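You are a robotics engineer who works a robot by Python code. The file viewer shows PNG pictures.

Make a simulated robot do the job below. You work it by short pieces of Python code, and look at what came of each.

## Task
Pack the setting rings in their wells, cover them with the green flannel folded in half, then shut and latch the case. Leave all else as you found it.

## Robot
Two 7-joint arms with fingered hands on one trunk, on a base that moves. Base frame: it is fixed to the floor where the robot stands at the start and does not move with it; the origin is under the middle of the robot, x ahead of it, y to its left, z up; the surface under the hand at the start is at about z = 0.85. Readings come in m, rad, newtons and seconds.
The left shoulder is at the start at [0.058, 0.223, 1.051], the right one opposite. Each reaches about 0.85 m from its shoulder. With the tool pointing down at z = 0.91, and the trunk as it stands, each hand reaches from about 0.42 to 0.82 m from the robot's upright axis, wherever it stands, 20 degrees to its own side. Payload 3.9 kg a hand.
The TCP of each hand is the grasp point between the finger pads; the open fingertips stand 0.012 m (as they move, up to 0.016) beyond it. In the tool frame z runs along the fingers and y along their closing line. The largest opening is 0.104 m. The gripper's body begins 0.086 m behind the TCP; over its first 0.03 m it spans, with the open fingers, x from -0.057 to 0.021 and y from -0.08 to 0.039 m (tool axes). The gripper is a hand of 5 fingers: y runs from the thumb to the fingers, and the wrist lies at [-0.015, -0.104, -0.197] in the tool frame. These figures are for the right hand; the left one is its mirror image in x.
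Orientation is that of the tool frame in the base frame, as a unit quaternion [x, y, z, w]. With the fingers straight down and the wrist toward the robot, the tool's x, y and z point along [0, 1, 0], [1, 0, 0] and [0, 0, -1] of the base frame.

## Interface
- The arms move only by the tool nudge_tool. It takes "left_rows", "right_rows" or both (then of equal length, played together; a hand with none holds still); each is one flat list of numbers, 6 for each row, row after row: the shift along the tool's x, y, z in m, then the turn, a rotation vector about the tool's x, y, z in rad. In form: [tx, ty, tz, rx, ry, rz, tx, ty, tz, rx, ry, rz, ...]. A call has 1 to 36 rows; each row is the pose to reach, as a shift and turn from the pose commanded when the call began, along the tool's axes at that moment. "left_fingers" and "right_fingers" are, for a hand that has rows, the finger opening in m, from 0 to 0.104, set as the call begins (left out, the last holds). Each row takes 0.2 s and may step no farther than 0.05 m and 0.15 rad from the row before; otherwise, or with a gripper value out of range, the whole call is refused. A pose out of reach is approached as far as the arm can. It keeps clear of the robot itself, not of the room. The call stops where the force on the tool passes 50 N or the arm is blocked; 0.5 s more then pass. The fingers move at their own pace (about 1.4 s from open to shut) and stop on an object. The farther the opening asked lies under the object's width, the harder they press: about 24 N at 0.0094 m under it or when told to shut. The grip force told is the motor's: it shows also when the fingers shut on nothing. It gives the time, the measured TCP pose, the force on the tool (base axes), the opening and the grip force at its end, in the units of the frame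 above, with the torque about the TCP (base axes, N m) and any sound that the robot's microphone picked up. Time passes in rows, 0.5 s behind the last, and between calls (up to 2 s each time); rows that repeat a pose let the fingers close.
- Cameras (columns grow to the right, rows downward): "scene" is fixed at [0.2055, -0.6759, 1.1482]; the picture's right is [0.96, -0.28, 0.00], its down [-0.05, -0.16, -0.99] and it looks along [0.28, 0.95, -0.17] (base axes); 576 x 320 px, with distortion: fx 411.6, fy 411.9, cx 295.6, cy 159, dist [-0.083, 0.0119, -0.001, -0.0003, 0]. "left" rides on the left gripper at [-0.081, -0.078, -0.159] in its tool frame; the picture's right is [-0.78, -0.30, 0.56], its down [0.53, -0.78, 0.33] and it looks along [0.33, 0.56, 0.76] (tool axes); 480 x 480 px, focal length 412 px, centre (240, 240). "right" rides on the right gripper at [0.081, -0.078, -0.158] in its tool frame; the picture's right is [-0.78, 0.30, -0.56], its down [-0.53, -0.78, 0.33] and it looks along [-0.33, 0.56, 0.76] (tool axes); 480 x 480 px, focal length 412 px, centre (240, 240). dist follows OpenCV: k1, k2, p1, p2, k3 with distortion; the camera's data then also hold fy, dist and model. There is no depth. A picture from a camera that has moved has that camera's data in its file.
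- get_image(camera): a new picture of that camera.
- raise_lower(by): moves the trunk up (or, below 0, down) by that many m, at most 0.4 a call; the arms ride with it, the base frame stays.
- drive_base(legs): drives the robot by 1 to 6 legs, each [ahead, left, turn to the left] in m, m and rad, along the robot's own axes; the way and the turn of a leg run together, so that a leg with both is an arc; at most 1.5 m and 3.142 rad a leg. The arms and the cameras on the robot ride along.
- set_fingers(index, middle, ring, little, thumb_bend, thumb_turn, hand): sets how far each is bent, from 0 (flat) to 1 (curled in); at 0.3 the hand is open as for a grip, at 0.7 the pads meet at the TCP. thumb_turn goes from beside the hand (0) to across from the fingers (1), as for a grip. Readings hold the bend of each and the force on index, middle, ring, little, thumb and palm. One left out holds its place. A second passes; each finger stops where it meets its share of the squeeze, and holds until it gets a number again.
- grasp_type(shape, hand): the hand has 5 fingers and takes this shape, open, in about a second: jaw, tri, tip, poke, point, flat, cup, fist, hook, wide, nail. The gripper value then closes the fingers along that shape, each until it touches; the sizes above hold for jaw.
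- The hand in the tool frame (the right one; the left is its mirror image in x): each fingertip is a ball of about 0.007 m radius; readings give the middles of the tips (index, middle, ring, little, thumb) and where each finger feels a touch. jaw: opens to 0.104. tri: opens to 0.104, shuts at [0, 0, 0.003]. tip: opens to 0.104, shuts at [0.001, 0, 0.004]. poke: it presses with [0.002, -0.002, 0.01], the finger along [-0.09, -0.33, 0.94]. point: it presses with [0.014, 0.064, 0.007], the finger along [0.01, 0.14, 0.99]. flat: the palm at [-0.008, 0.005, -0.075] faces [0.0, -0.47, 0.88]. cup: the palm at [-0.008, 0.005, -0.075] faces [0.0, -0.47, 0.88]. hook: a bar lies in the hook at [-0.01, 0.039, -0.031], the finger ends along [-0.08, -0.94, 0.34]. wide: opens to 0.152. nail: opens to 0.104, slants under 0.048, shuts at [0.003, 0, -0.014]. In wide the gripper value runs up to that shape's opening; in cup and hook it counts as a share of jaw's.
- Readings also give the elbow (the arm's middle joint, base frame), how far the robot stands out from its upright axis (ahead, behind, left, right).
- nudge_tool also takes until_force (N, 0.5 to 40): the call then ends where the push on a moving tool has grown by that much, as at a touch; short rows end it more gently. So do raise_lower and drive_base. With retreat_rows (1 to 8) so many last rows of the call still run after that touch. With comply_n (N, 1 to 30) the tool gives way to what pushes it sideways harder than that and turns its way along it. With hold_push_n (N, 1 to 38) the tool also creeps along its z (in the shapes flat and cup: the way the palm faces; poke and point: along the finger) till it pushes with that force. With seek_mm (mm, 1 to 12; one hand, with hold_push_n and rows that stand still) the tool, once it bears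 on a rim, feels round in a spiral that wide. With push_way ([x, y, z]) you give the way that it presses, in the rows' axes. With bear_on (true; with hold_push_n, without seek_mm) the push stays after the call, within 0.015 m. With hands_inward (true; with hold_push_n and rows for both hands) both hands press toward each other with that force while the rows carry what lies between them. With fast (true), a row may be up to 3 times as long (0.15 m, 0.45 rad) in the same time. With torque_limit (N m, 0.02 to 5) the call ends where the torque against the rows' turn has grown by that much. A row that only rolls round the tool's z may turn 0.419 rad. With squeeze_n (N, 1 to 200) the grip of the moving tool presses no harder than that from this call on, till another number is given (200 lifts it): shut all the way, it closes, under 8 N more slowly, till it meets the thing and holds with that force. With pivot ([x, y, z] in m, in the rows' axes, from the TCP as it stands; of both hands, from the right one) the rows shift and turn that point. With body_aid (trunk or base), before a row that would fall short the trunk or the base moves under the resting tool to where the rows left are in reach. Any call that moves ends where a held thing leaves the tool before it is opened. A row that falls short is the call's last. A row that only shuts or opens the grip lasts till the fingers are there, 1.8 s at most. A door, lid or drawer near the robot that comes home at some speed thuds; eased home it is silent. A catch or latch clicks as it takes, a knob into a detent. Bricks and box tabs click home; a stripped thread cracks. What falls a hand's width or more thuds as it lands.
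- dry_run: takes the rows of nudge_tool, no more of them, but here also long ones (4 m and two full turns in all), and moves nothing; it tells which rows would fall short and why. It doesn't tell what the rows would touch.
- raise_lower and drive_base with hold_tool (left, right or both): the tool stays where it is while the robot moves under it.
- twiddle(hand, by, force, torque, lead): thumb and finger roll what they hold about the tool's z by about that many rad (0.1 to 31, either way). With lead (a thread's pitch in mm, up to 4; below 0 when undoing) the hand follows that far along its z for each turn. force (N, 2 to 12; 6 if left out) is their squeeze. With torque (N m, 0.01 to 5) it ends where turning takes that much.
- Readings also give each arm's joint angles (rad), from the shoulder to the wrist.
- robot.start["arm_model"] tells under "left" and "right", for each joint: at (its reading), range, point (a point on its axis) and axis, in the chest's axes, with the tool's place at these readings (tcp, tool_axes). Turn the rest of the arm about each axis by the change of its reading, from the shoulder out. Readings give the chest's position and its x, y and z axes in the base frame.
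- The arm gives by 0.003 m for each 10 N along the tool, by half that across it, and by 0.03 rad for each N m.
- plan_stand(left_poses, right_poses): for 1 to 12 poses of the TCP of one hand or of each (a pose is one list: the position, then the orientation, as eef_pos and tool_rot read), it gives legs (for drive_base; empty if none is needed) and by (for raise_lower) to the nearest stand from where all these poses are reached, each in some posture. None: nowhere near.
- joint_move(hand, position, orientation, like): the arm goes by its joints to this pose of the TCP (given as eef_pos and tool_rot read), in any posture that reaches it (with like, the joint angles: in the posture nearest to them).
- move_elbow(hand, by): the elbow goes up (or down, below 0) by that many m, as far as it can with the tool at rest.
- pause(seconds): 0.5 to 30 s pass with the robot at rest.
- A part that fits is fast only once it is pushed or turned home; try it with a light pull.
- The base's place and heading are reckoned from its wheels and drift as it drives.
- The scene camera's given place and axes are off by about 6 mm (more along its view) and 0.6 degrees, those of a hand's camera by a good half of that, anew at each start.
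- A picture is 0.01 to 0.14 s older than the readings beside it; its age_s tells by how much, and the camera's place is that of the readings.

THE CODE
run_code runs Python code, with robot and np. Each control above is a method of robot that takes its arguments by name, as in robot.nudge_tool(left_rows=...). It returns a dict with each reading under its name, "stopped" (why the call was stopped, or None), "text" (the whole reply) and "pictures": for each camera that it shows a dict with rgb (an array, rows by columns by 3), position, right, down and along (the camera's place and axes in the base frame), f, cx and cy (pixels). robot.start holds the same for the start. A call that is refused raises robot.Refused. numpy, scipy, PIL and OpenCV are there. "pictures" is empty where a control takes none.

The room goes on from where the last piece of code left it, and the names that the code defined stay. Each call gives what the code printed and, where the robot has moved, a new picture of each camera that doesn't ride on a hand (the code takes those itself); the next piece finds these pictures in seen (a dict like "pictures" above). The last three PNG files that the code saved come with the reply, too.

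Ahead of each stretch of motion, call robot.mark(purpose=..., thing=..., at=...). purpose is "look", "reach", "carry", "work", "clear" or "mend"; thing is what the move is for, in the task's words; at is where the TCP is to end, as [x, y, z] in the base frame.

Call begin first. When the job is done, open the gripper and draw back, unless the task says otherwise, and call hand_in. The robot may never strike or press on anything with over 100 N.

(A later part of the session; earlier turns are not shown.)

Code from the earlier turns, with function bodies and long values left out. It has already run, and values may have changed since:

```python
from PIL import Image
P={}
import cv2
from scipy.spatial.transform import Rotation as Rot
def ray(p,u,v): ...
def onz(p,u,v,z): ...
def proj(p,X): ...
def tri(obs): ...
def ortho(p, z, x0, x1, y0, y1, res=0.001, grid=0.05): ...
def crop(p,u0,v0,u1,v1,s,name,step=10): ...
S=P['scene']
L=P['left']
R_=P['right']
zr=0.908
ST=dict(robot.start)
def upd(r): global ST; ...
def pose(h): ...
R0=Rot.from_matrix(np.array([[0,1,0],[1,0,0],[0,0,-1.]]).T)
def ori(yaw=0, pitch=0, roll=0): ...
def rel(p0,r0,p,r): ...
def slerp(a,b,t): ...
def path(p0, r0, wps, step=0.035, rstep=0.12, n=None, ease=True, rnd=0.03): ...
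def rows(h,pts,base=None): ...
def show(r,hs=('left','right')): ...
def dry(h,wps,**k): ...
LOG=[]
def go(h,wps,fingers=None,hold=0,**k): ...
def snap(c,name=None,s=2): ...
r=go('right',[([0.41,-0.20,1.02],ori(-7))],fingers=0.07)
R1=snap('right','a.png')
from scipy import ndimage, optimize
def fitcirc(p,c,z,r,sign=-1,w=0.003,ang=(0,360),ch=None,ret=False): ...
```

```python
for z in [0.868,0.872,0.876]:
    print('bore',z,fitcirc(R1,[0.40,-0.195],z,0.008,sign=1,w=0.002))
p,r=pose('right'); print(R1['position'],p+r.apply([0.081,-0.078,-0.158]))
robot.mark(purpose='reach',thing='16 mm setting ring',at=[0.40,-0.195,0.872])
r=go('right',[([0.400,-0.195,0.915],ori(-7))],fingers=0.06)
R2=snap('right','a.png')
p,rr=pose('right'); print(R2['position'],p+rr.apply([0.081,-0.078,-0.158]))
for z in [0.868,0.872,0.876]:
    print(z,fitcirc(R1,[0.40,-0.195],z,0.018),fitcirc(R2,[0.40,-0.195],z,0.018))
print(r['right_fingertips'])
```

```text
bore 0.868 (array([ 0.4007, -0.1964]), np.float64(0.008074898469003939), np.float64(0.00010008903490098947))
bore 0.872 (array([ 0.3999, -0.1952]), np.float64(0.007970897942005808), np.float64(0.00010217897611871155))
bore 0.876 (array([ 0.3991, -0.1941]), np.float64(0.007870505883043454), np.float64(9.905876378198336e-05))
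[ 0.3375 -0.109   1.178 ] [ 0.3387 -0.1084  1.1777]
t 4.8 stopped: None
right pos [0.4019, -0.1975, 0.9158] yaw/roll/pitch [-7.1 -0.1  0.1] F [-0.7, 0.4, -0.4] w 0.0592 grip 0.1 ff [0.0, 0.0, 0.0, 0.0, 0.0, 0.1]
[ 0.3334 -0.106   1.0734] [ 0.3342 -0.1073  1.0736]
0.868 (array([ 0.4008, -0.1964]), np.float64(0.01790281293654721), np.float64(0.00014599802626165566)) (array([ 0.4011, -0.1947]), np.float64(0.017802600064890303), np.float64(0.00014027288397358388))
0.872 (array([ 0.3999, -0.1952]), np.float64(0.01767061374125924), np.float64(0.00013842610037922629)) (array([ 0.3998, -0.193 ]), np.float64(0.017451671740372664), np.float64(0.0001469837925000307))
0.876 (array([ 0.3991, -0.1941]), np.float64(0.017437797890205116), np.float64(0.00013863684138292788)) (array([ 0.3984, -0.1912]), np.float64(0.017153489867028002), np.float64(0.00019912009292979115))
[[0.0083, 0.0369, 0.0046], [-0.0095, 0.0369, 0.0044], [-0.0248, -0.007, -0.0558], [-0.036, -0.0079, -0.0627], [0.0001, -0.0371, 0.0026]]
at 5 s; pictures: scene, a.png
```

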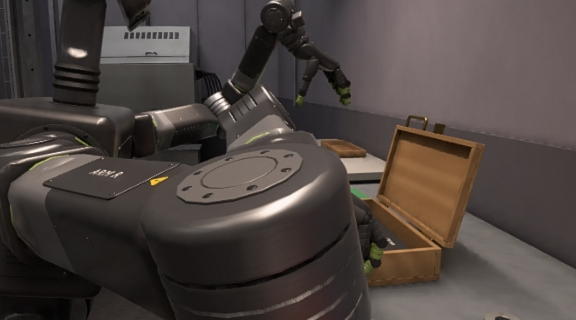

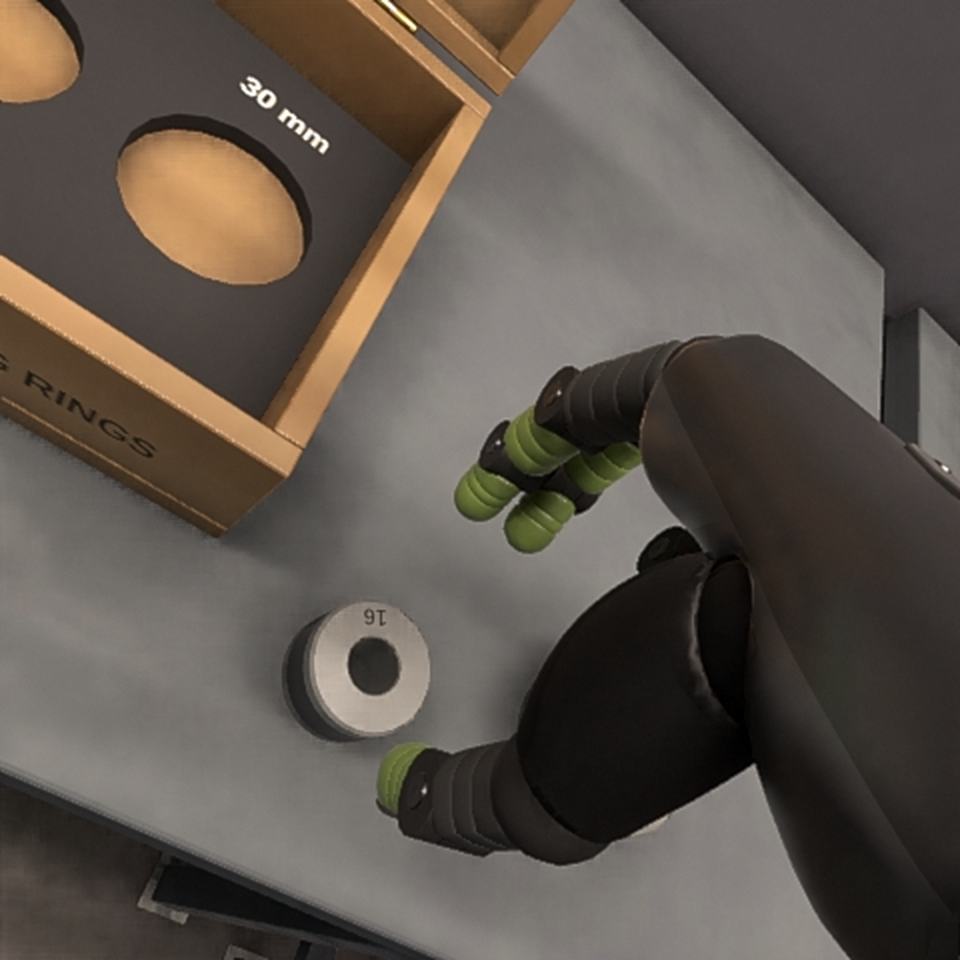

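```python
def camtool(h):
    s=1 if h=='right' else -1
    p=P[h]; pp=np.array(robot.start[h+'_eef_pos']); rr=Rot.from_quat(robot.start[h+'_tool_rot'])
    return rr.inv().apply(p['position']-pp), [rr.inv().apply(p[k]) for k in('right','down','along')]
print(camtool('right'),camtool('left'))
def toolcam(h,rgb=None):
    o,(a,b,c)=camtool(h); return dict(position=o,right=a,down=b,along=c,f=411.7,cx=240.,cy=240.,rgb=rgb)
def tcp_from_cam(h,p):
    o,ax=camtool(h); Rm=np.array([p['right'],p['down'],p['along']]).T@np.array(ax); 
    Rr=Rot.from_matrix(Rm); return p['position']-Rr.apply(o),Rr
print(tcp_from_cam('right',R1)[0],tcp_from_cam('right',R2)[0])
TC=toolcam('right',R2['rgb'])
im=cv2.resize(R2['rgb'][200:440,130:340],None,fx=5,fy=5,interpolation=cv2.INTER_CUBIC)
for t in np.array(ST['right_fingertips'])[[0,1,4]]:
    uv=proj(TC,t)[0]; d=(t-TC['position'])@TC['along']
    cv2.circle(im,(int((uv[0]-130+.5)*5),int((uv[1]-200+.5)*5)),int(0.007/d*411.7*5),(255,0,0),1)
Image.fromarray(im).save('a.png')
for z in [0.868,0.872,0.876]:
    print('bore',z,fitcirc(R2,[0.40,-0.193],z,0.008,sign=1,w=0.002))
print('FR rim',tri([(R1,80,297),(R2,143,238.5)]),'FR bottom',tri([(R1,62,312),(R2,110,267.5)]),'BR',tri([(R1,176.5,135.5),(R2,245.5,53.5),(R_,98,325)]))
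```

```text
(array([ 0.082 , -0.0798, -0.1581]), [array([-0.7766,  0.296 , -0.5559]), array([-0.5347, -0.7763,  0.3338]), array([-0.3328,  0.5566,  0.7612])]) (array([-0.0801, -0.0792, -0.1588]), [array([-0.7768, -0.2942,  0.5567]), array([ 0.5337, -0.7769,  0.334 ]), array([0.3343, 0.5567, 0.7604])])
[ 0.407  -0.2002  1.0201] [ 0.4027 -0.1973  0.9154]
bore 0.868 (array([ 0.401 , -0.1947]), np.float64(0.007994501996109201), np.float64(0.0001008130241214357))
bore 0.872 (array([ 0.3997, -0.193 ]), np.float64(0.00784403501680269), np.float64(0.00010189735663749958))
bore 0.876 (array([ 0.3984, -0.1913]), np.float64(0.007689209296203294), np.float64(0.00010848135679233321))
FR rim (array([ 0.426 , -0.148 ,  0.8967]), [0.0009, 0.0009]) FR bottom (array([ 0.4251, -0.1472,  0.8495]), [0.0008, 0.0008]) BR (array([ 0.5939, -0.1681,  0.8977]), [0.0012, 0.0003, 0.0011])
at 5 s; pictures: a.png
```

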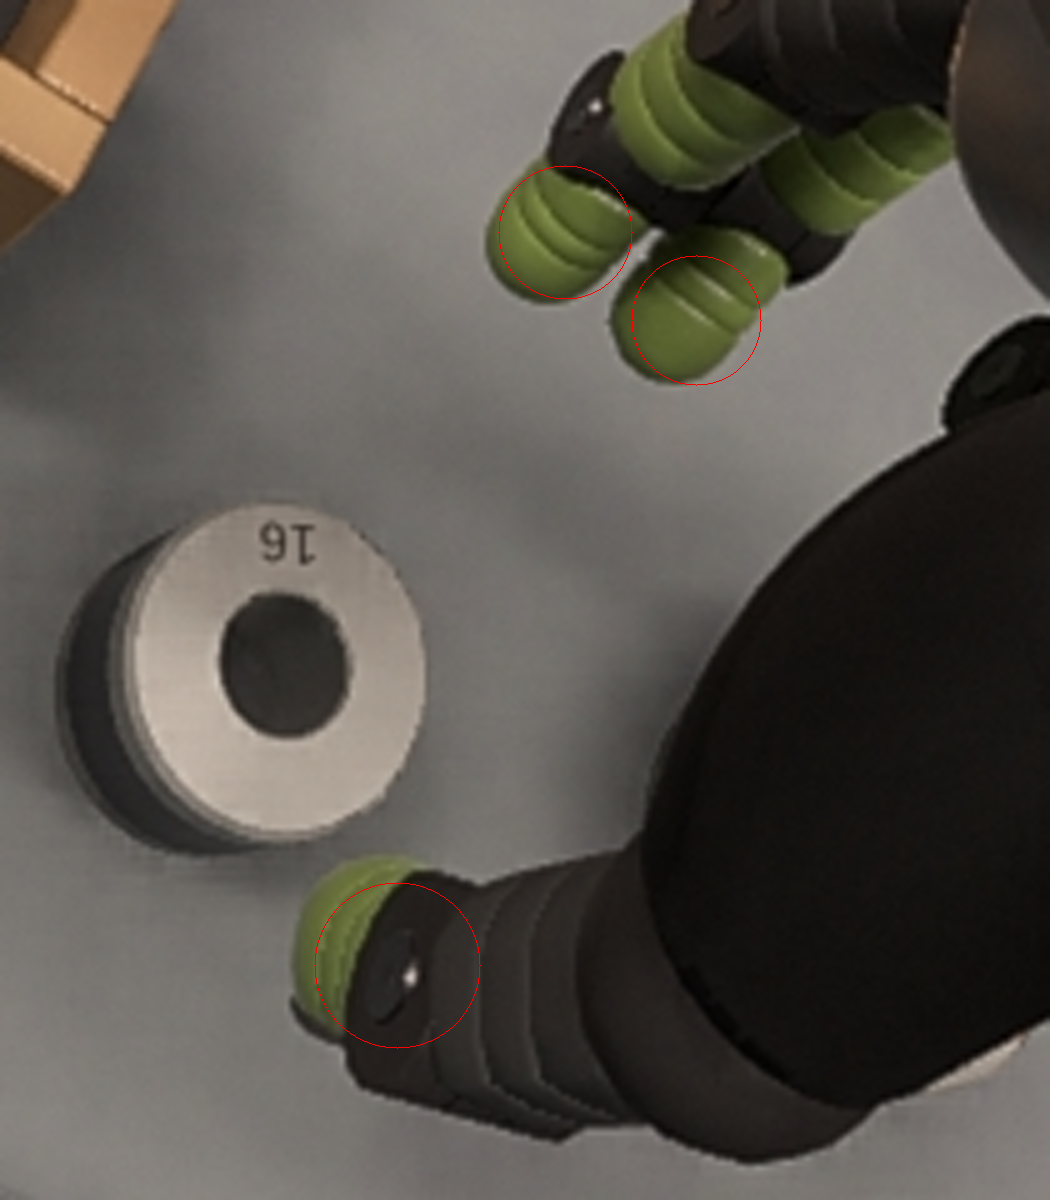

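```python
robot.mark(purpose='reach',thing='16 mm setting ring',at=[0.401,-0.196,0.867])
r=go('right',[([0.401,-0.196,0.867],ori(-7))],step=0.02)
r=upd(robot.nudge_tool(right_rows=[0]*6,right_fingers=0.0,squeeze_n=12)); show(r,('right',)); print(r['right_fingertips'])
R3=snap('right','a.png')
print(r['text'])
```

```text
t 6.0 stopped: None
right pos [0.4013, -0.1956, 0.8695] yaw/roll/pitch [-7.1  0.   0.2] F [0.4, 0.3, -1.2] w 0.0594 grip 0.0 ff [0.0, 0.0, 0.1, 0.0, 0.0, 0.0]
t 7.8 stopped: None
right pos [0.401, -0.1955, 0.8693] yaw/roll/pitch [-7.1 -0.1  0.1] F [0.1, 1.1, 0.0] w 0.0312 grip 10.8 ff [5.7, 3.5, 0.0, 0.0, 9.0, 0.1]
right_touch [[0.0087, 0.0141, 0.004], [-0.0059, 0.0152, 0.0038], None, None, [-0.0015, -0.0216, 0.0024]]
[[0.0093, 0.0186, 0.0042], [-0.009, 0.0189, 0.0042], [-0.025, -0.0073, -0.0583], [-0.0374, -0.0073, -0.0629], [-0.0002, -0.0269, 0.0027]]
clock: 7.8
left_eef_pos: [0.5412, 0.2502, 1.1229]
left_tool_rot: [0.707, 0.707, -0.001, -0.001]
left_wrist_force: [-0.2, 0.7, -0.2]
left_mean force: [0.06, 0.07, -0.05]
left_moment: [0.04, -0.03, -0.01]
left_width: 0.1037
left_grip_force: 0.0
left_shape: jaw
left_bend: [0.3, 0.3, 0.3, 0.3, 0.3, 0.97]
left_finger forces: [0.1, 0.0, 0.1, 0.1, 0.0, 0.1]
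left_fingertips: [[-0.0053, 0.0583, 0.0032], [0.0105, 0.06, 0.0043], [0.0275, 0.0601, 0.0001], [0.043, 0.0571, -0.0188], [0.0006, -0.0588, 0.0023]]
left_joint angles: [1.806, 0.668, -0.719, 1.609, 1.1, -2.011, 0.641]
left_elbow: [0.3206, 0.417, 1.0898]
right_eef_pos: [0.401, -0.1955, 0.8693]
right_tool_rot: [0.749, 0.662, 0.0, 0.001]
right_wrist_force: [0.1, 1.1, 0.0]
right_mean force: [0.14, -0.01, 0.15]
right_moment: [0.01, -0.02, 0.01]
right_width: 0.0312
right_grip_force: 10.8
right_shape: tri
right_bend: [0.61, 0.61, 0.97, 0.97, 0.55, 1.0]
right_finger forces: [5.7, 3.5, 0.0, 0.0, 9.0, 0.1]
right_fingertips: [[0.0093, 0.0186, 0.0042], [-0.009, 0.0189, 0.0042], [-0.025, -0.0073, -0.0583], [-0.0374, -0.0073, -0.0629], [-0.0002, -0.0269, 0.0027]]
right_touch: [[0.0087, 0.0141, 0.004], [-0.0059, 0.0152, 0.0038], -, -, [-0.0015, -0.0216, 0.0024]]
right_joint angles: [1.709, 1.037, -1.473, 2.501, -2.171, 1.623, -1.592]
right_elbow: [0.2411, -0.494, 1.0518]
right joints allow a turn about the tool's z of: [5.061, -0.873]
trunk travel left (down, up): [-0.175, 0.216]
robot x, y, heading: [0.0042, 0.0012, -0.004]
stands out: [0.617, 0.423, 0.496, 0.56]
chest position: [0.0185, -0.0009, 1.0579]
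chest axes: [[0.986, 0.0, -0.1667], [0.0, 1.0, 0.0001], [0.1667, -0.0001, 0.986]]
at 8 s; pictures: scene, a.png
```

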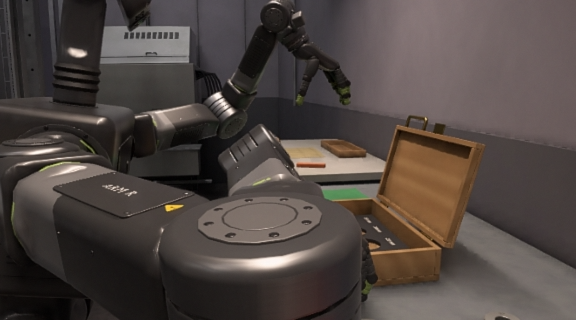

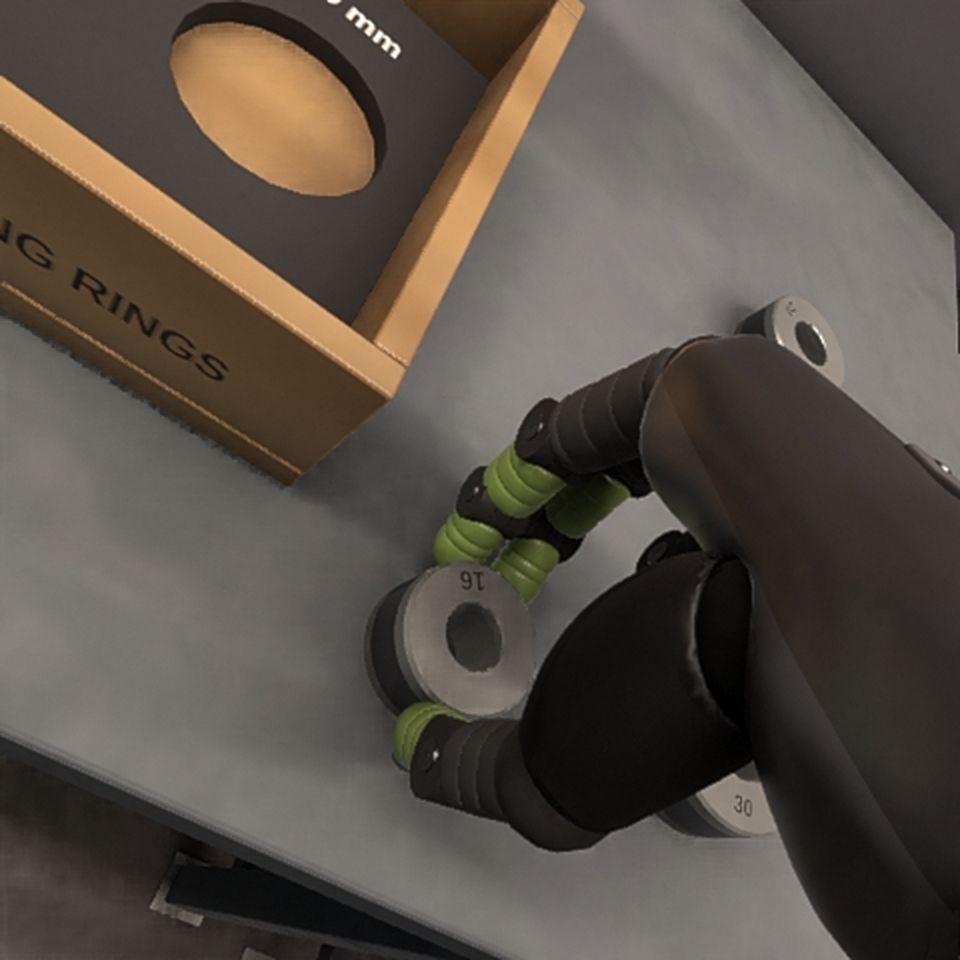

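```python
wps=[([0.401,-0.196,0.95],ori(-7)),([0.50,-0.02,0.965],ori(3)),([0.54,0.09,0.93],ori(8))]
t=dry('right',wps); print(t)
if 'every row' in t:
    robot.mark(purpose='carry',thing='16 mm setting ring',at=[0.545,0.10,0.877])
    r=go('right',wps,step=0.035); print(r['right_fingertips'],r['right_touch'])
    R4=snap('right','a.png')
    Image.fromarray(ortho(R4,0.864,0.42,0.68,-0.15,0.2,res=0.0004)).save('b.png')
```

```text
every row is in reach
right fingertips at the last pose, as now bent (base frame): [[0.557, 0.103, 0.925], [0.559, 0.085, 0.925], [0.536, 0.065, 0.987], [0.536, 0.053, 0.993], [0.512, 0.087, 0.926]]
t 11.3 stopped: None
right pos [0.5395, 0.0912, 0.9301] yaw/roll/pitch [8.2 0.2 0. ] F [0.0, 0.4, -1.7] w 0.028 grip 11.3 ff [6.7, 4.6, 0.0, 0.0, 11.1, 0.0]
right_touch [[0.0078, 0.0148, 0.0041], [-0.0062, 0.0136, 0.0044], None, None, [-0.0011, -0.0223, 0.0028]]
[[0.0095, 0.0178, 0.0037], [-0.0106, 0.0182, 0.0038], [-0.0251, -0.0058, -0.065], [-0.0364, -0.0053, -0.0702], [-0.0002, -0.0269, 0.0027]] [[0.0078, 0.0148, 0.0041], [-0.0062, 0.0136, 0.0044], None, None, [-0.0011, -0.0223, 0.0028]]
at 11 s; pictures: scene, a.png, b.png
```

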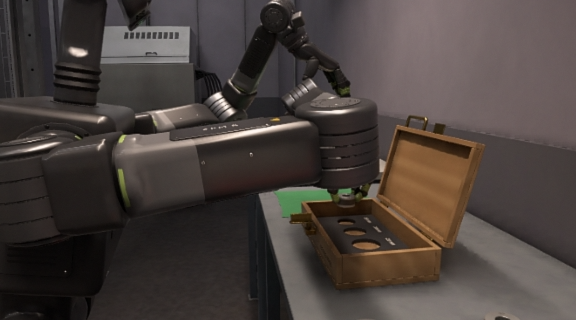

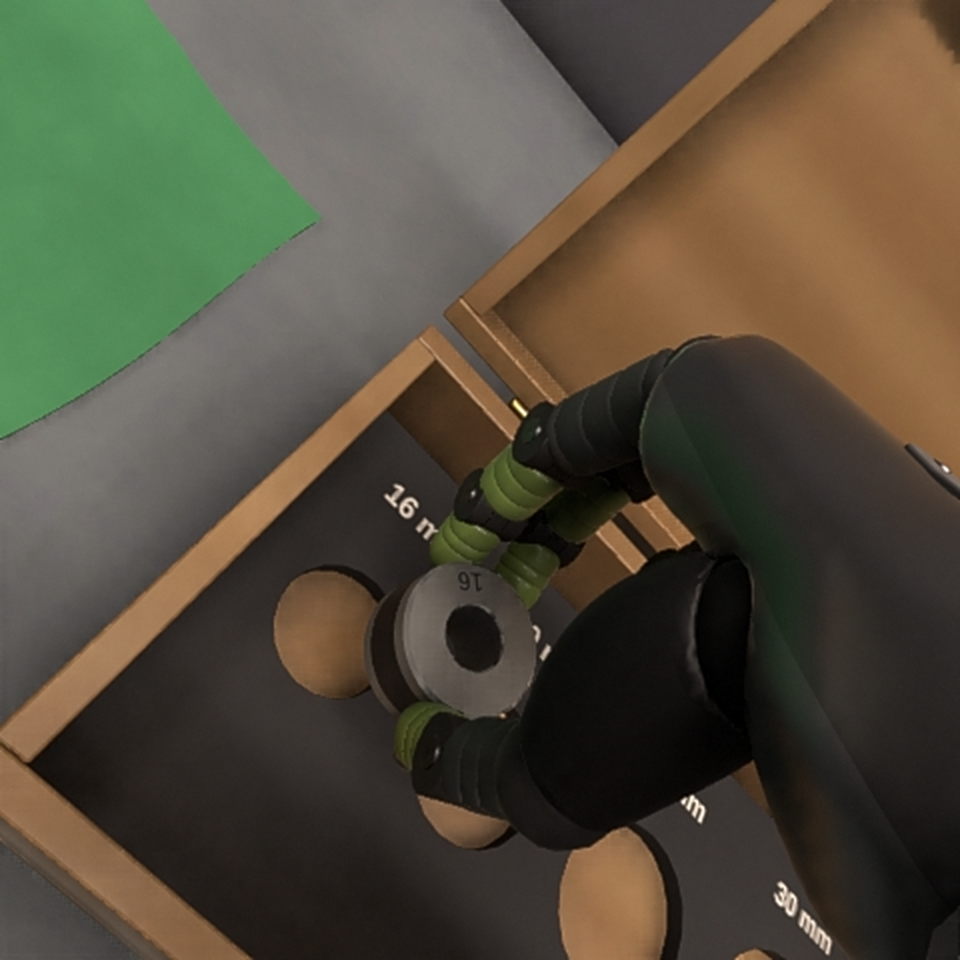

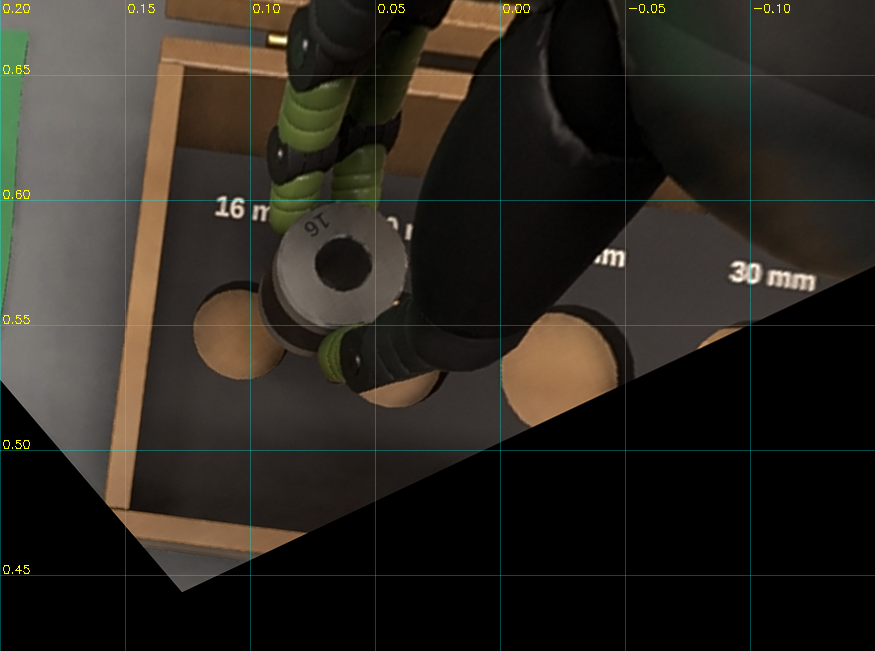

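```python
def edgepts(p,c,z,r,sign,w=0.002,angs=((0,360),),ch=None,n=60):
    g=p['rgb'].astype(float); g=g.mean(2) if ch is None else g@np.array(ch,float)
    rr=r+np.linspace(-w,w,41); out=[]
    for a in angs:
        for t in np.radians(np.linspace(*a,max(3,int(n*(a[1]-a[0])/360)),endpoint=False)):
            X=np.stack([c[0]+rr*np.cos(t),c[1]+rr*np.sin(t),np.full(41,z)],1); uv=proj(p,X)
            v=ndimage.map_coordinates(g,[uv[:,1],uv[:,0]],order=1,mode='nearest'); d=ndimage.gaussian_filter1d(v,2,order=1)
            d=np.abs(d) if sign==0 else d*sign
            out.append(uv[np.argmax(d)])
    return np.array(out)
def circ_from(p,uvs,z,r=None):
    pts=np.array([onz(p,u,v,z)[:2] for u,v in uvs]); c=pts.mean(0)
    if r is None:
        s=optimize.least_squares(lambda q:np.hypot(*(pts-q[:2]).T)-q[2],[*c,0.02],loss='soft_l1',f_scale=0.0003)
    else:
        s=optimize.least_squares(lambda q:np.hypot(*(pts-q[:2]).T)-r,c,loss='soft_l1',f_scale=0.0003)
    return s.x,np.median(np.abs(s.fun))
def drawc(im,p,c,z,r,u0,v0,s,col=(255,0,0)):
    t=np.linspace(0,2*np.pi,90); uv=proj(p,np.stack([c[0]+r*np.cos(t),c[1]+r*np.sin(t),np.full(90,z)],1))
    for u,v in uv: cv2.circle(im,(int((u-u0+.5)*s),int((v-v0+.5)*s)),1,col,-1)
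# well 30: near edge (top rim against floor) and far edge (floor against wall)
for nm,p in [('R1',R1),('R2',R2),('R3',R3)]:
    for z in [0.862,0.866]:
        c=np.array([0.5195,-0.105])+(0.864-z)*(np.array([0.5195,-0.105])-p['position'][:2])/(p['position'][2]-z)
        a=edgepts(p,c,z,0.0295,-1,0.003,((110,250),)); b=edgepts(p,c,z,0.0295,1,0.003,((-50,50),))
        print(nm,z,circ_from(p,np.vstack([a,b]),z))
for z in [0.862,0.864,0.866]:
    a=edgepts(R4,[0.548,0.1035],z,0.0195,-1,0.002,((70,220),)); b=edgepts(R4,[0.548,0.1035],z,0.0195,1,0.002,((-20,25),))
    print('w16',z,circ_from(R4,np.vstack([a,b]),z))
for z in [0.927,0.929,0.931,0.933]:
    c0=onz(R4,237,318.5,z); print('ring',z,fitcirc(R4,c0[:2],z,0.008,sign=1,w=0.002))
print(tcp_from_cam('right',R4)[0])
im=crop(R4,120,260,290,380,6,'a.png')
```

```text
R1 0.862 (array([ 0.522 , -0.1055,  0.0304]), np.float64(0.00010793499759206848))
R1 0.866 (array([ 0.5197, -0.1056,  0.03  ]), np.float64(0.00011146921241538682))
R2 0.862 (array([ 0.5229, -0.1047,  0.0303]), np.float64(0.00010045486373742515))
R2 0.866 (array([ 0.5194, -0.1047,  0.0298]), np.float64(0.00012112560039521936))
R3 0.862 (array([ 0.5221, -0.1067,  0.0302]), np.float64(6.599614194308795e-05))
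R3 0.866 (array([ 0.5175, -0.1067,  0.0295]), np.float64(7.008219986377046e-05))
w16 0.862 (array([0.549 , 0.1026, 0.0199]), np.float64(6.639905888566021e-05))
w16 0.864 (array([0.5482, 0.1032, 0.0197]), np.float64(9.802274219847251e-05))
w16 0.866 (array([0.5473, 0.1037, 0.0196]), np.float64(8.737317651671093e-05))
ring 0.927 (array([0.5396, 0.0908]), np.float64(0.007860016009099217), np.float64(0.0001015938802490725))
ring 0.929 (array([0.5385, 0.0917]), np.float64(0.007763264073310768), np.float64(0.0001080900467548664))
ring 0.931 (array([0.5374, 0.0925]), np.float64(0.007667383478073572), np.float64(0.000106615131681895))
ring 0.933 (array([0.5362, 0.0934]), np.float64(0.007572021438110425), np.float64(0.00010611246486825132))
[0.541  0.0917 0.9289]
at 11 s; pictures: a.png
```

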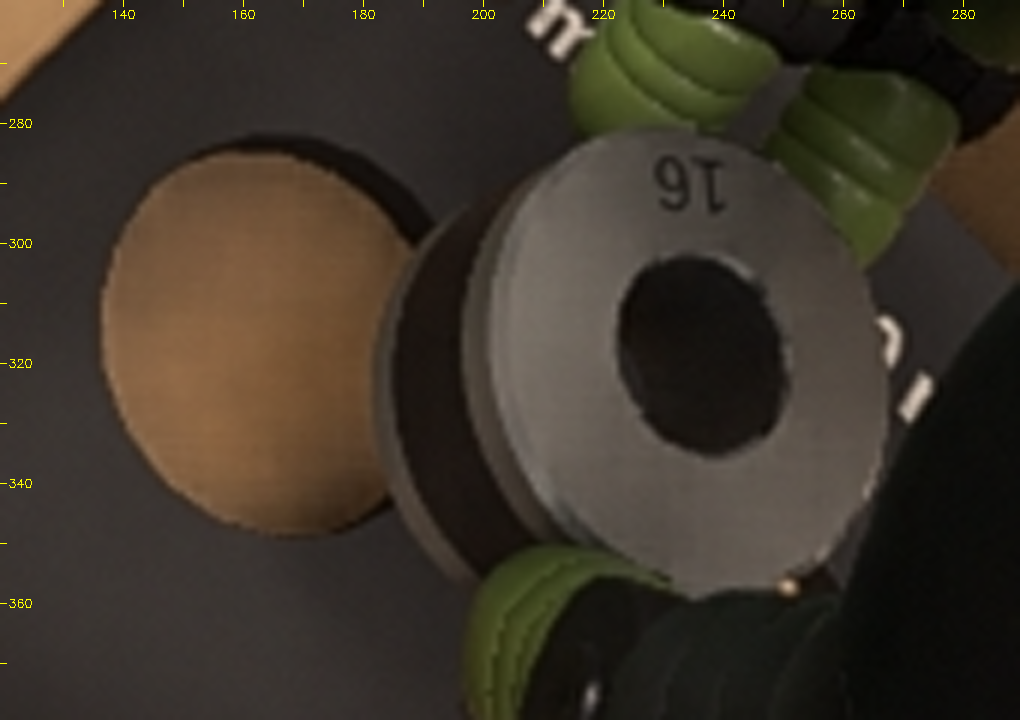

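```python
p,rr=pose('right')
r=go('right',[(p+[0.009,0.0123,-0.040],rr)],step=0.02)
R5=snap('right')
print(tcp_from_cam('right',R5)[0])
zt=tcp_from_cam('right',R5)[0][2]-0.003
c,_,_=fitcirc(R5,onz(R5,237,318.5,zt)[:2],zt,0.008,sign=1,w=0.002); print('ring',c,zt)
im=crop(R5,130,240,300,400,6,'a.png')
drawc(im,R5,[0.549,0.1026],0.862,0.0199,130,240,6); drawc(im,R5,c,zt,0.018,130,240,6,(0,255,0)); drawc(im,R5,c,zt-0.018,0.018,130,240,6,(0,255,255))
Image.fromarray(im).save('a.png')
```

```text
t 12.9 stopped: None
right pos [0.5483, 0.1036, 0.8881] yaw/roll/pitch [8.2 0.2 0. ] F [-0.1, 0.7, -2.1] w 0.028 grip 12.1 ff [6.7, 4.6, 0.1, 0.0, 11.1, 0.0]
right_touch [[0.0085, 0.0135, 0.005], [-0.0069, 0.0136, 0.0039], None, None, [-0.0015, -0.0221, 0.0033]]
[0.5502 0.1025 0.8876]
ring [0.5493 0.1011] 0.8845696525868479
at 13 s; pictures: scene, a.png
```

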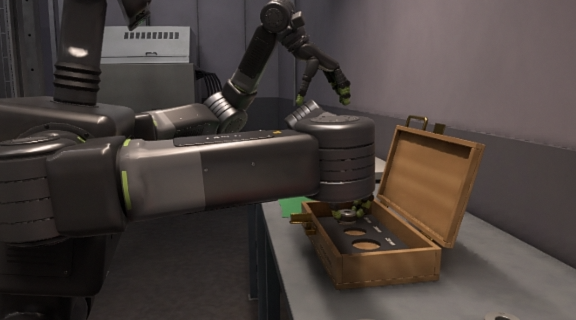

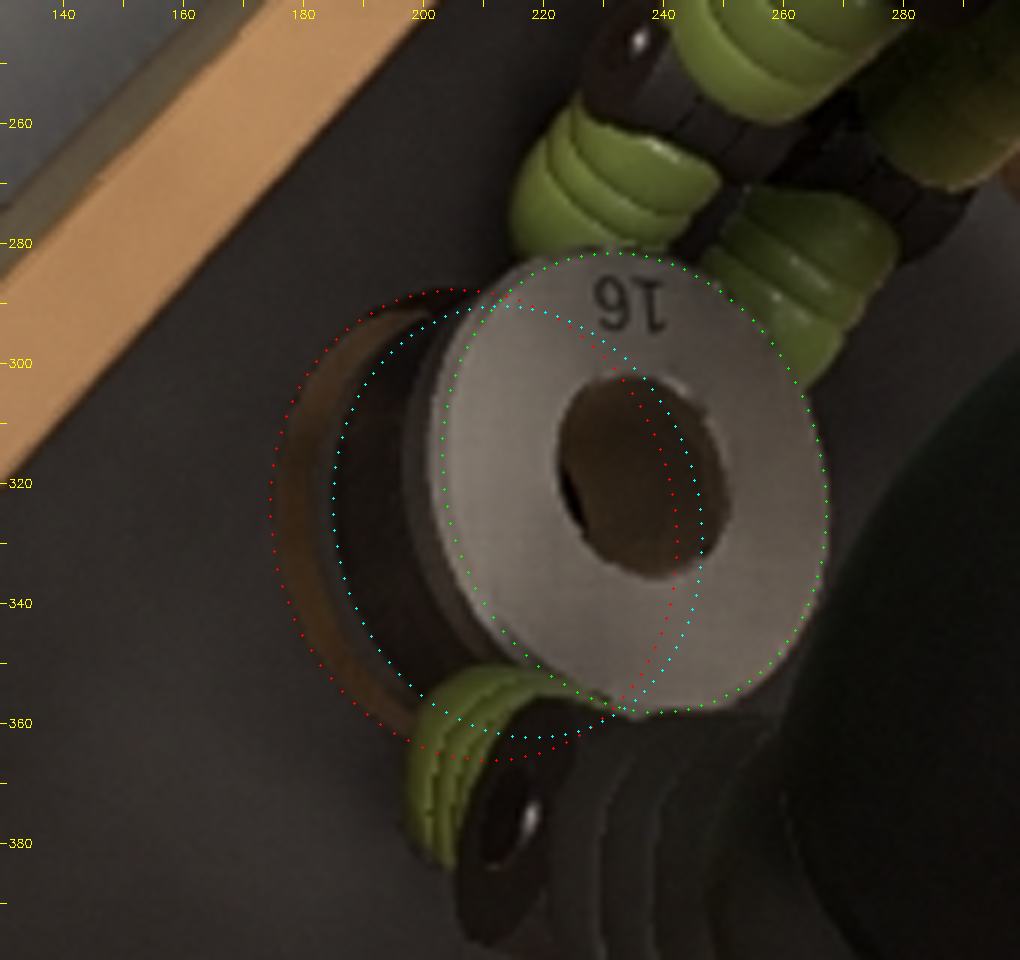

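```python
p,rr=pose('right')
r=go('right',[(p+[-0.0002,0.0012,-0.003],rr),(p+[-0.0002,0.0012,-0.016],rr)],step=0.003,ease=False,rnd=0,until_force=3)
print(r['text'][:300])
R6=snap('right'); im=crop(R6,130,240,300,400,6,'a.png')
```

```text
t 14.4 stopped: stopped in row 5 (right hand): the force on the tool changed by as much as was asked; the commanded pose now lies on the row's line, as far along as the tool got
right pos [0.5477, 0.1049, 0.8827] yaw/roll/pitch [ 8.2  0.1 -0.1] F [0.4, -0.5, -0.6] w 0.0271 grip 12.4 ff [8.0, 5.5, 0.1, 0.1, 11.2, 0.0]
right_touch [[0.0082, 0.0143, 0.0044], [-0.0054, 0.0139, 0.0046], None, None, [-0.0005, -0.023, 0.0038]]
clock: 14.4
left_eef_pos: [0.5418, 0.25, 1.1234]
left_tool_rot: [0.707, 0.707, -0.002, -0.001]
left_wrist_force: [0.1, -0.1, 0.4]
left_moment: [0.03, -0.03, -0.01]
left_width: 0.1037
left_grip_force: 0.1
left_shape: jaw
left_bend: [0.3, 0.3, 0.3, 0.3, 0.3, 0.97]
left_finger forces: [0.0, 0.0, 0.0, 0
at 14 s; pictures: scene, a.png
```

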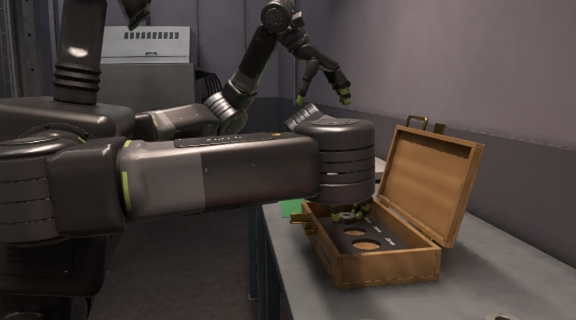

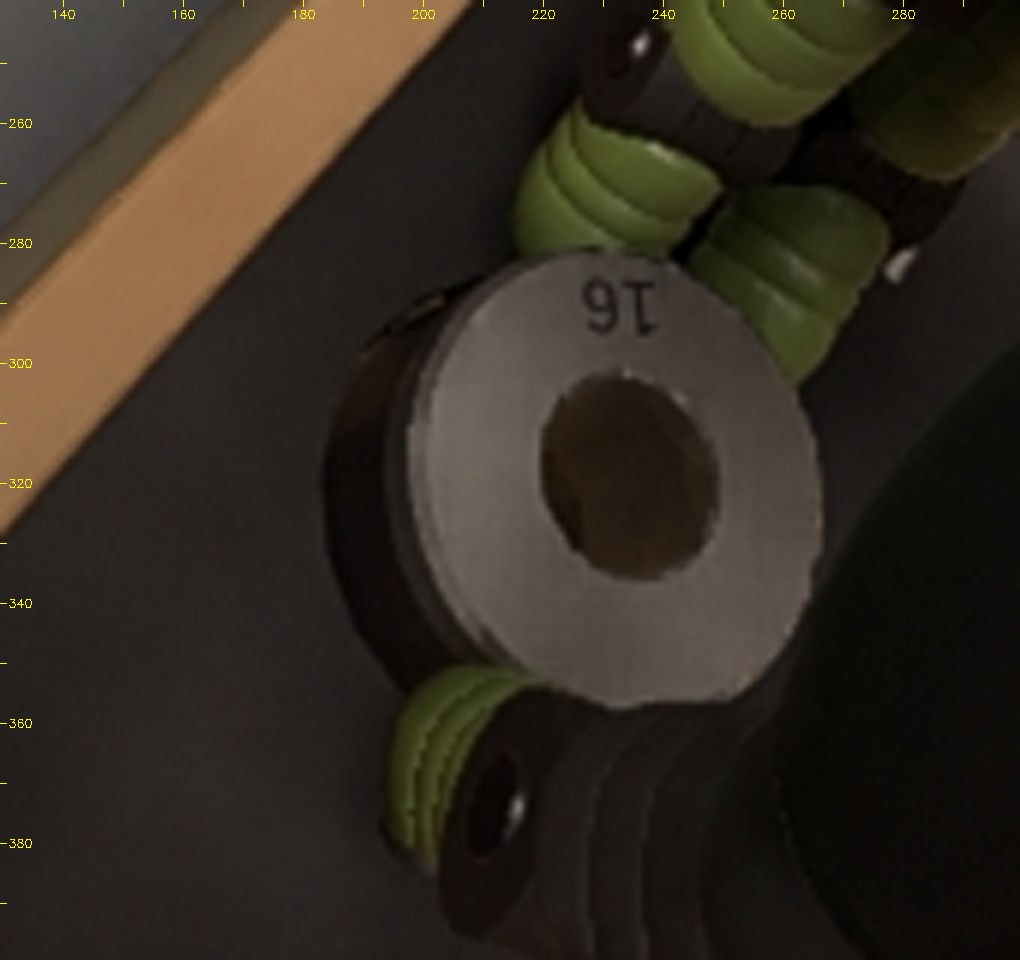

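```python
def bright(p,g=0.55):
    q=dict(p); q['rgb']=(255*np.clip(p['rgb']/255.*1.6,0,1)**g).astype(np.uint8); return q
def avg(c,n=6):
    ps=[robot.get_image(camera=c)['pictures'][c] for i in range(n)]
    q=dict(ps[-1]); q['rgb']=np.mean([x['rgb'].astype(float) for x in ps],0).astype(np.uint8)
    print('pos spread',np.std([x['position'] for x in ps],0)); return q
R6=avg('right')
print(tcp_from_cam('right',R6)[0])
im=crop(bright(R6),160,260,290,380,8,'a.png')
drawc(im,R6,[0.549,0.1026],0.862,0.0199,160,260,8)
Image.fromarray(im).save('b.png')
crop(bright(R4),160,260,290,380,8,'c.png')
zt=tcp_from_cam('right',R6)[0][2]-0.003
print(fitcirc(R6,onz(R6,234.5,318.5,zt)[:2],zt,0.008,sign=1,w=0.002),fitcirc(R6,onz(R6,234.5,318.5,zt)[:2],zt,0.018,sign=-1,w=0.002,ang=(-100,100)))
```

```text
pos spread [0. 0. 0.]
[0.5484 0.1034 0.8822]
(array([0.5467, 0.1029]), np.float64(0.008185297023115014), np.float64(0.00020659747902602565)) (array([0.5465, 0.1025]), np.float64(0.018487482317805386), np.float64(0.00015450421850673676))
at 14 s; pictures: a.png, b.png, c.png
```

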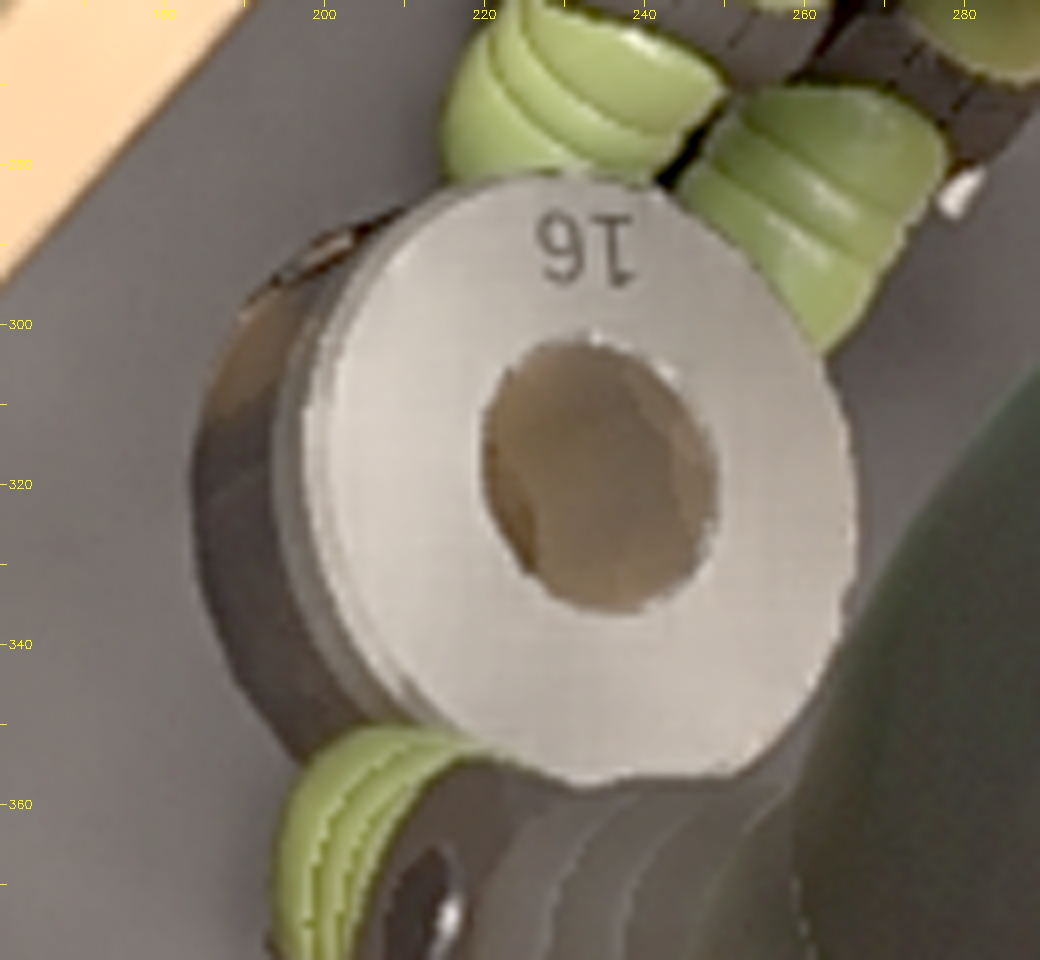

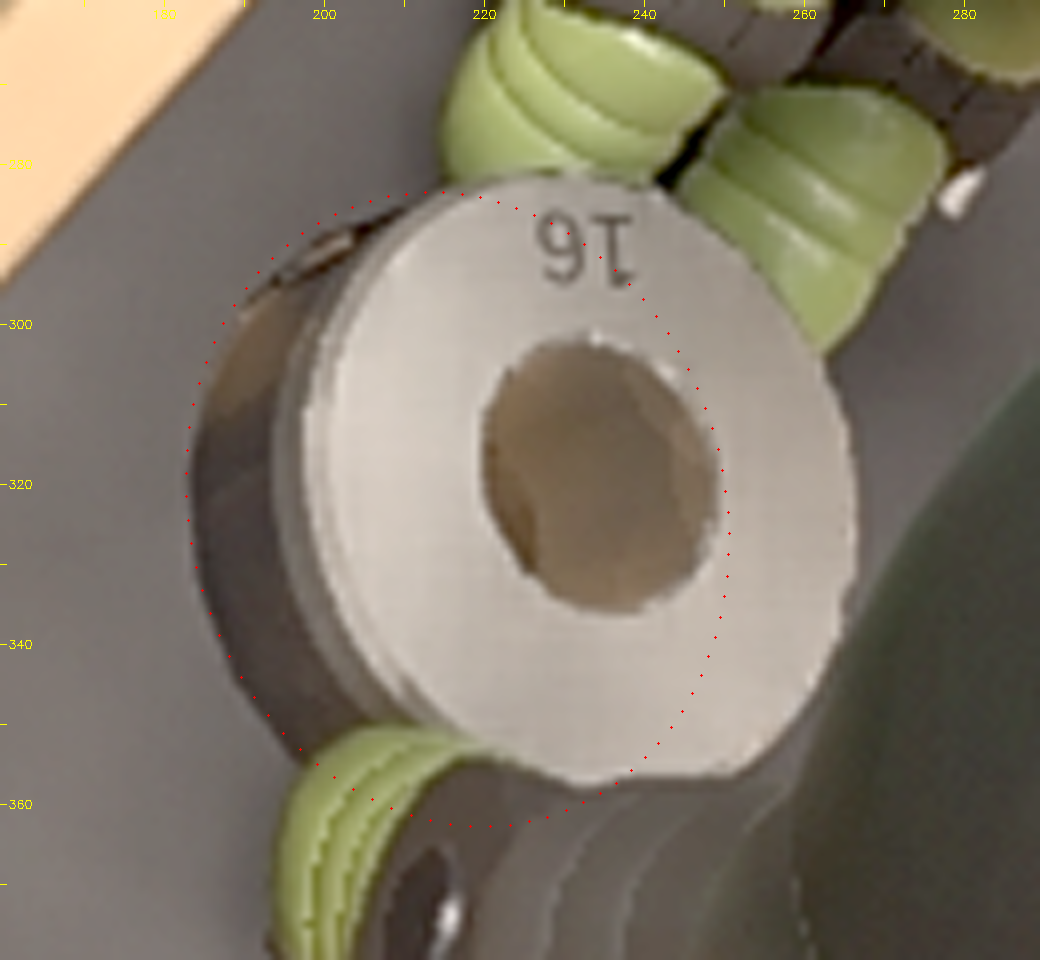

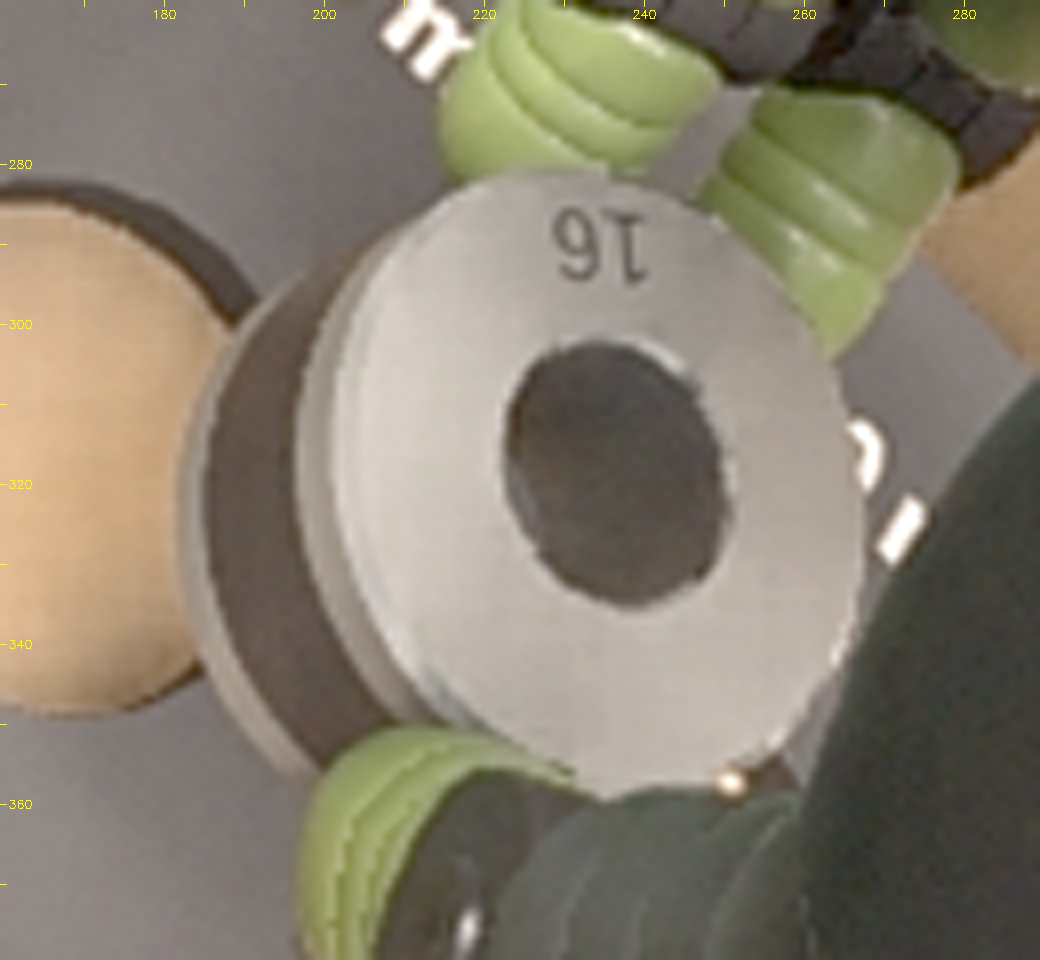

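```python
S6=avg('scene',8)
crop(bright(S6,0.7),320,190,390,255,14,'a.png',step=5)
def fit3d(p,c0,ri=0.008,ro=0.0182,angs=((-110,20),(150,200))):
    a=edgepts(p,c0[:2],c0[2],ri,1,0.0015); b=edgepts(p,c0[:2],c0[2],ro,-1,0.0015,angs)
    def res(q):
        n=np.array([q[3],q[4],1.]);n/=np.linalg.norm(n);out=[]
        for uvs,r in((a,ri),(b,ro)):
            for u,v in uvs:
                o,d=ray(p,u,v);X=o+d*((q[:3]-o)@n)/(d@n);out.append(np.linalg.norm(X-q[:3])-r)
        return out
    s=optimize.least_squares(res,[*c0,0,0],loss='soft_l1',f_scale=0.0002); return s.x,np.median(np.abs(s.fun))
for nm,p in [('R3',R3),('R4',R4),('R5',R5),('R6',R6)]:
    t=tcp_from_cam('right',p)[0]; zt=t[2]-0.003; c=fitcirc(p,onz(p,236,318.5,zt)[:2],zt,0.008,sign=1,w=0.002)[0]
    print(nm,t,fit3d(p,np.r_[c,zt],angs=((-110,-50),(30,70))))
crop(bright(R5),160,260,290,380,8,'b.png')
```

```text
pos spread [0. 0. 0.]
R3 [ 0.402  -0.1968  0.8676] (array([ 0.3989, -0.195 ,  0.8698,  0.0598, -0.0358]), np.float64(0.0001324620151016715))
R4 [0.541  0.0917 0.9289] (array([0.5397, 0.0907, 0.9268, 0.0602, 0.0274]), np.float64(0.00012263180084208947))
R5 [0.5502 0.1025 0.8876] (array([0.5483, 0.1019, 0.8864, 0.064 , 0.0213]), np.float64(0.00013068221358753657))
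R6 [0.5484 0.1034 0.8822] (array([0.5456, 0.1037, 0.881 , 0.0314, 0.0602]), np.float64(0.00012103171918361605))
at 14 s; pictures: a.png, b.png
```

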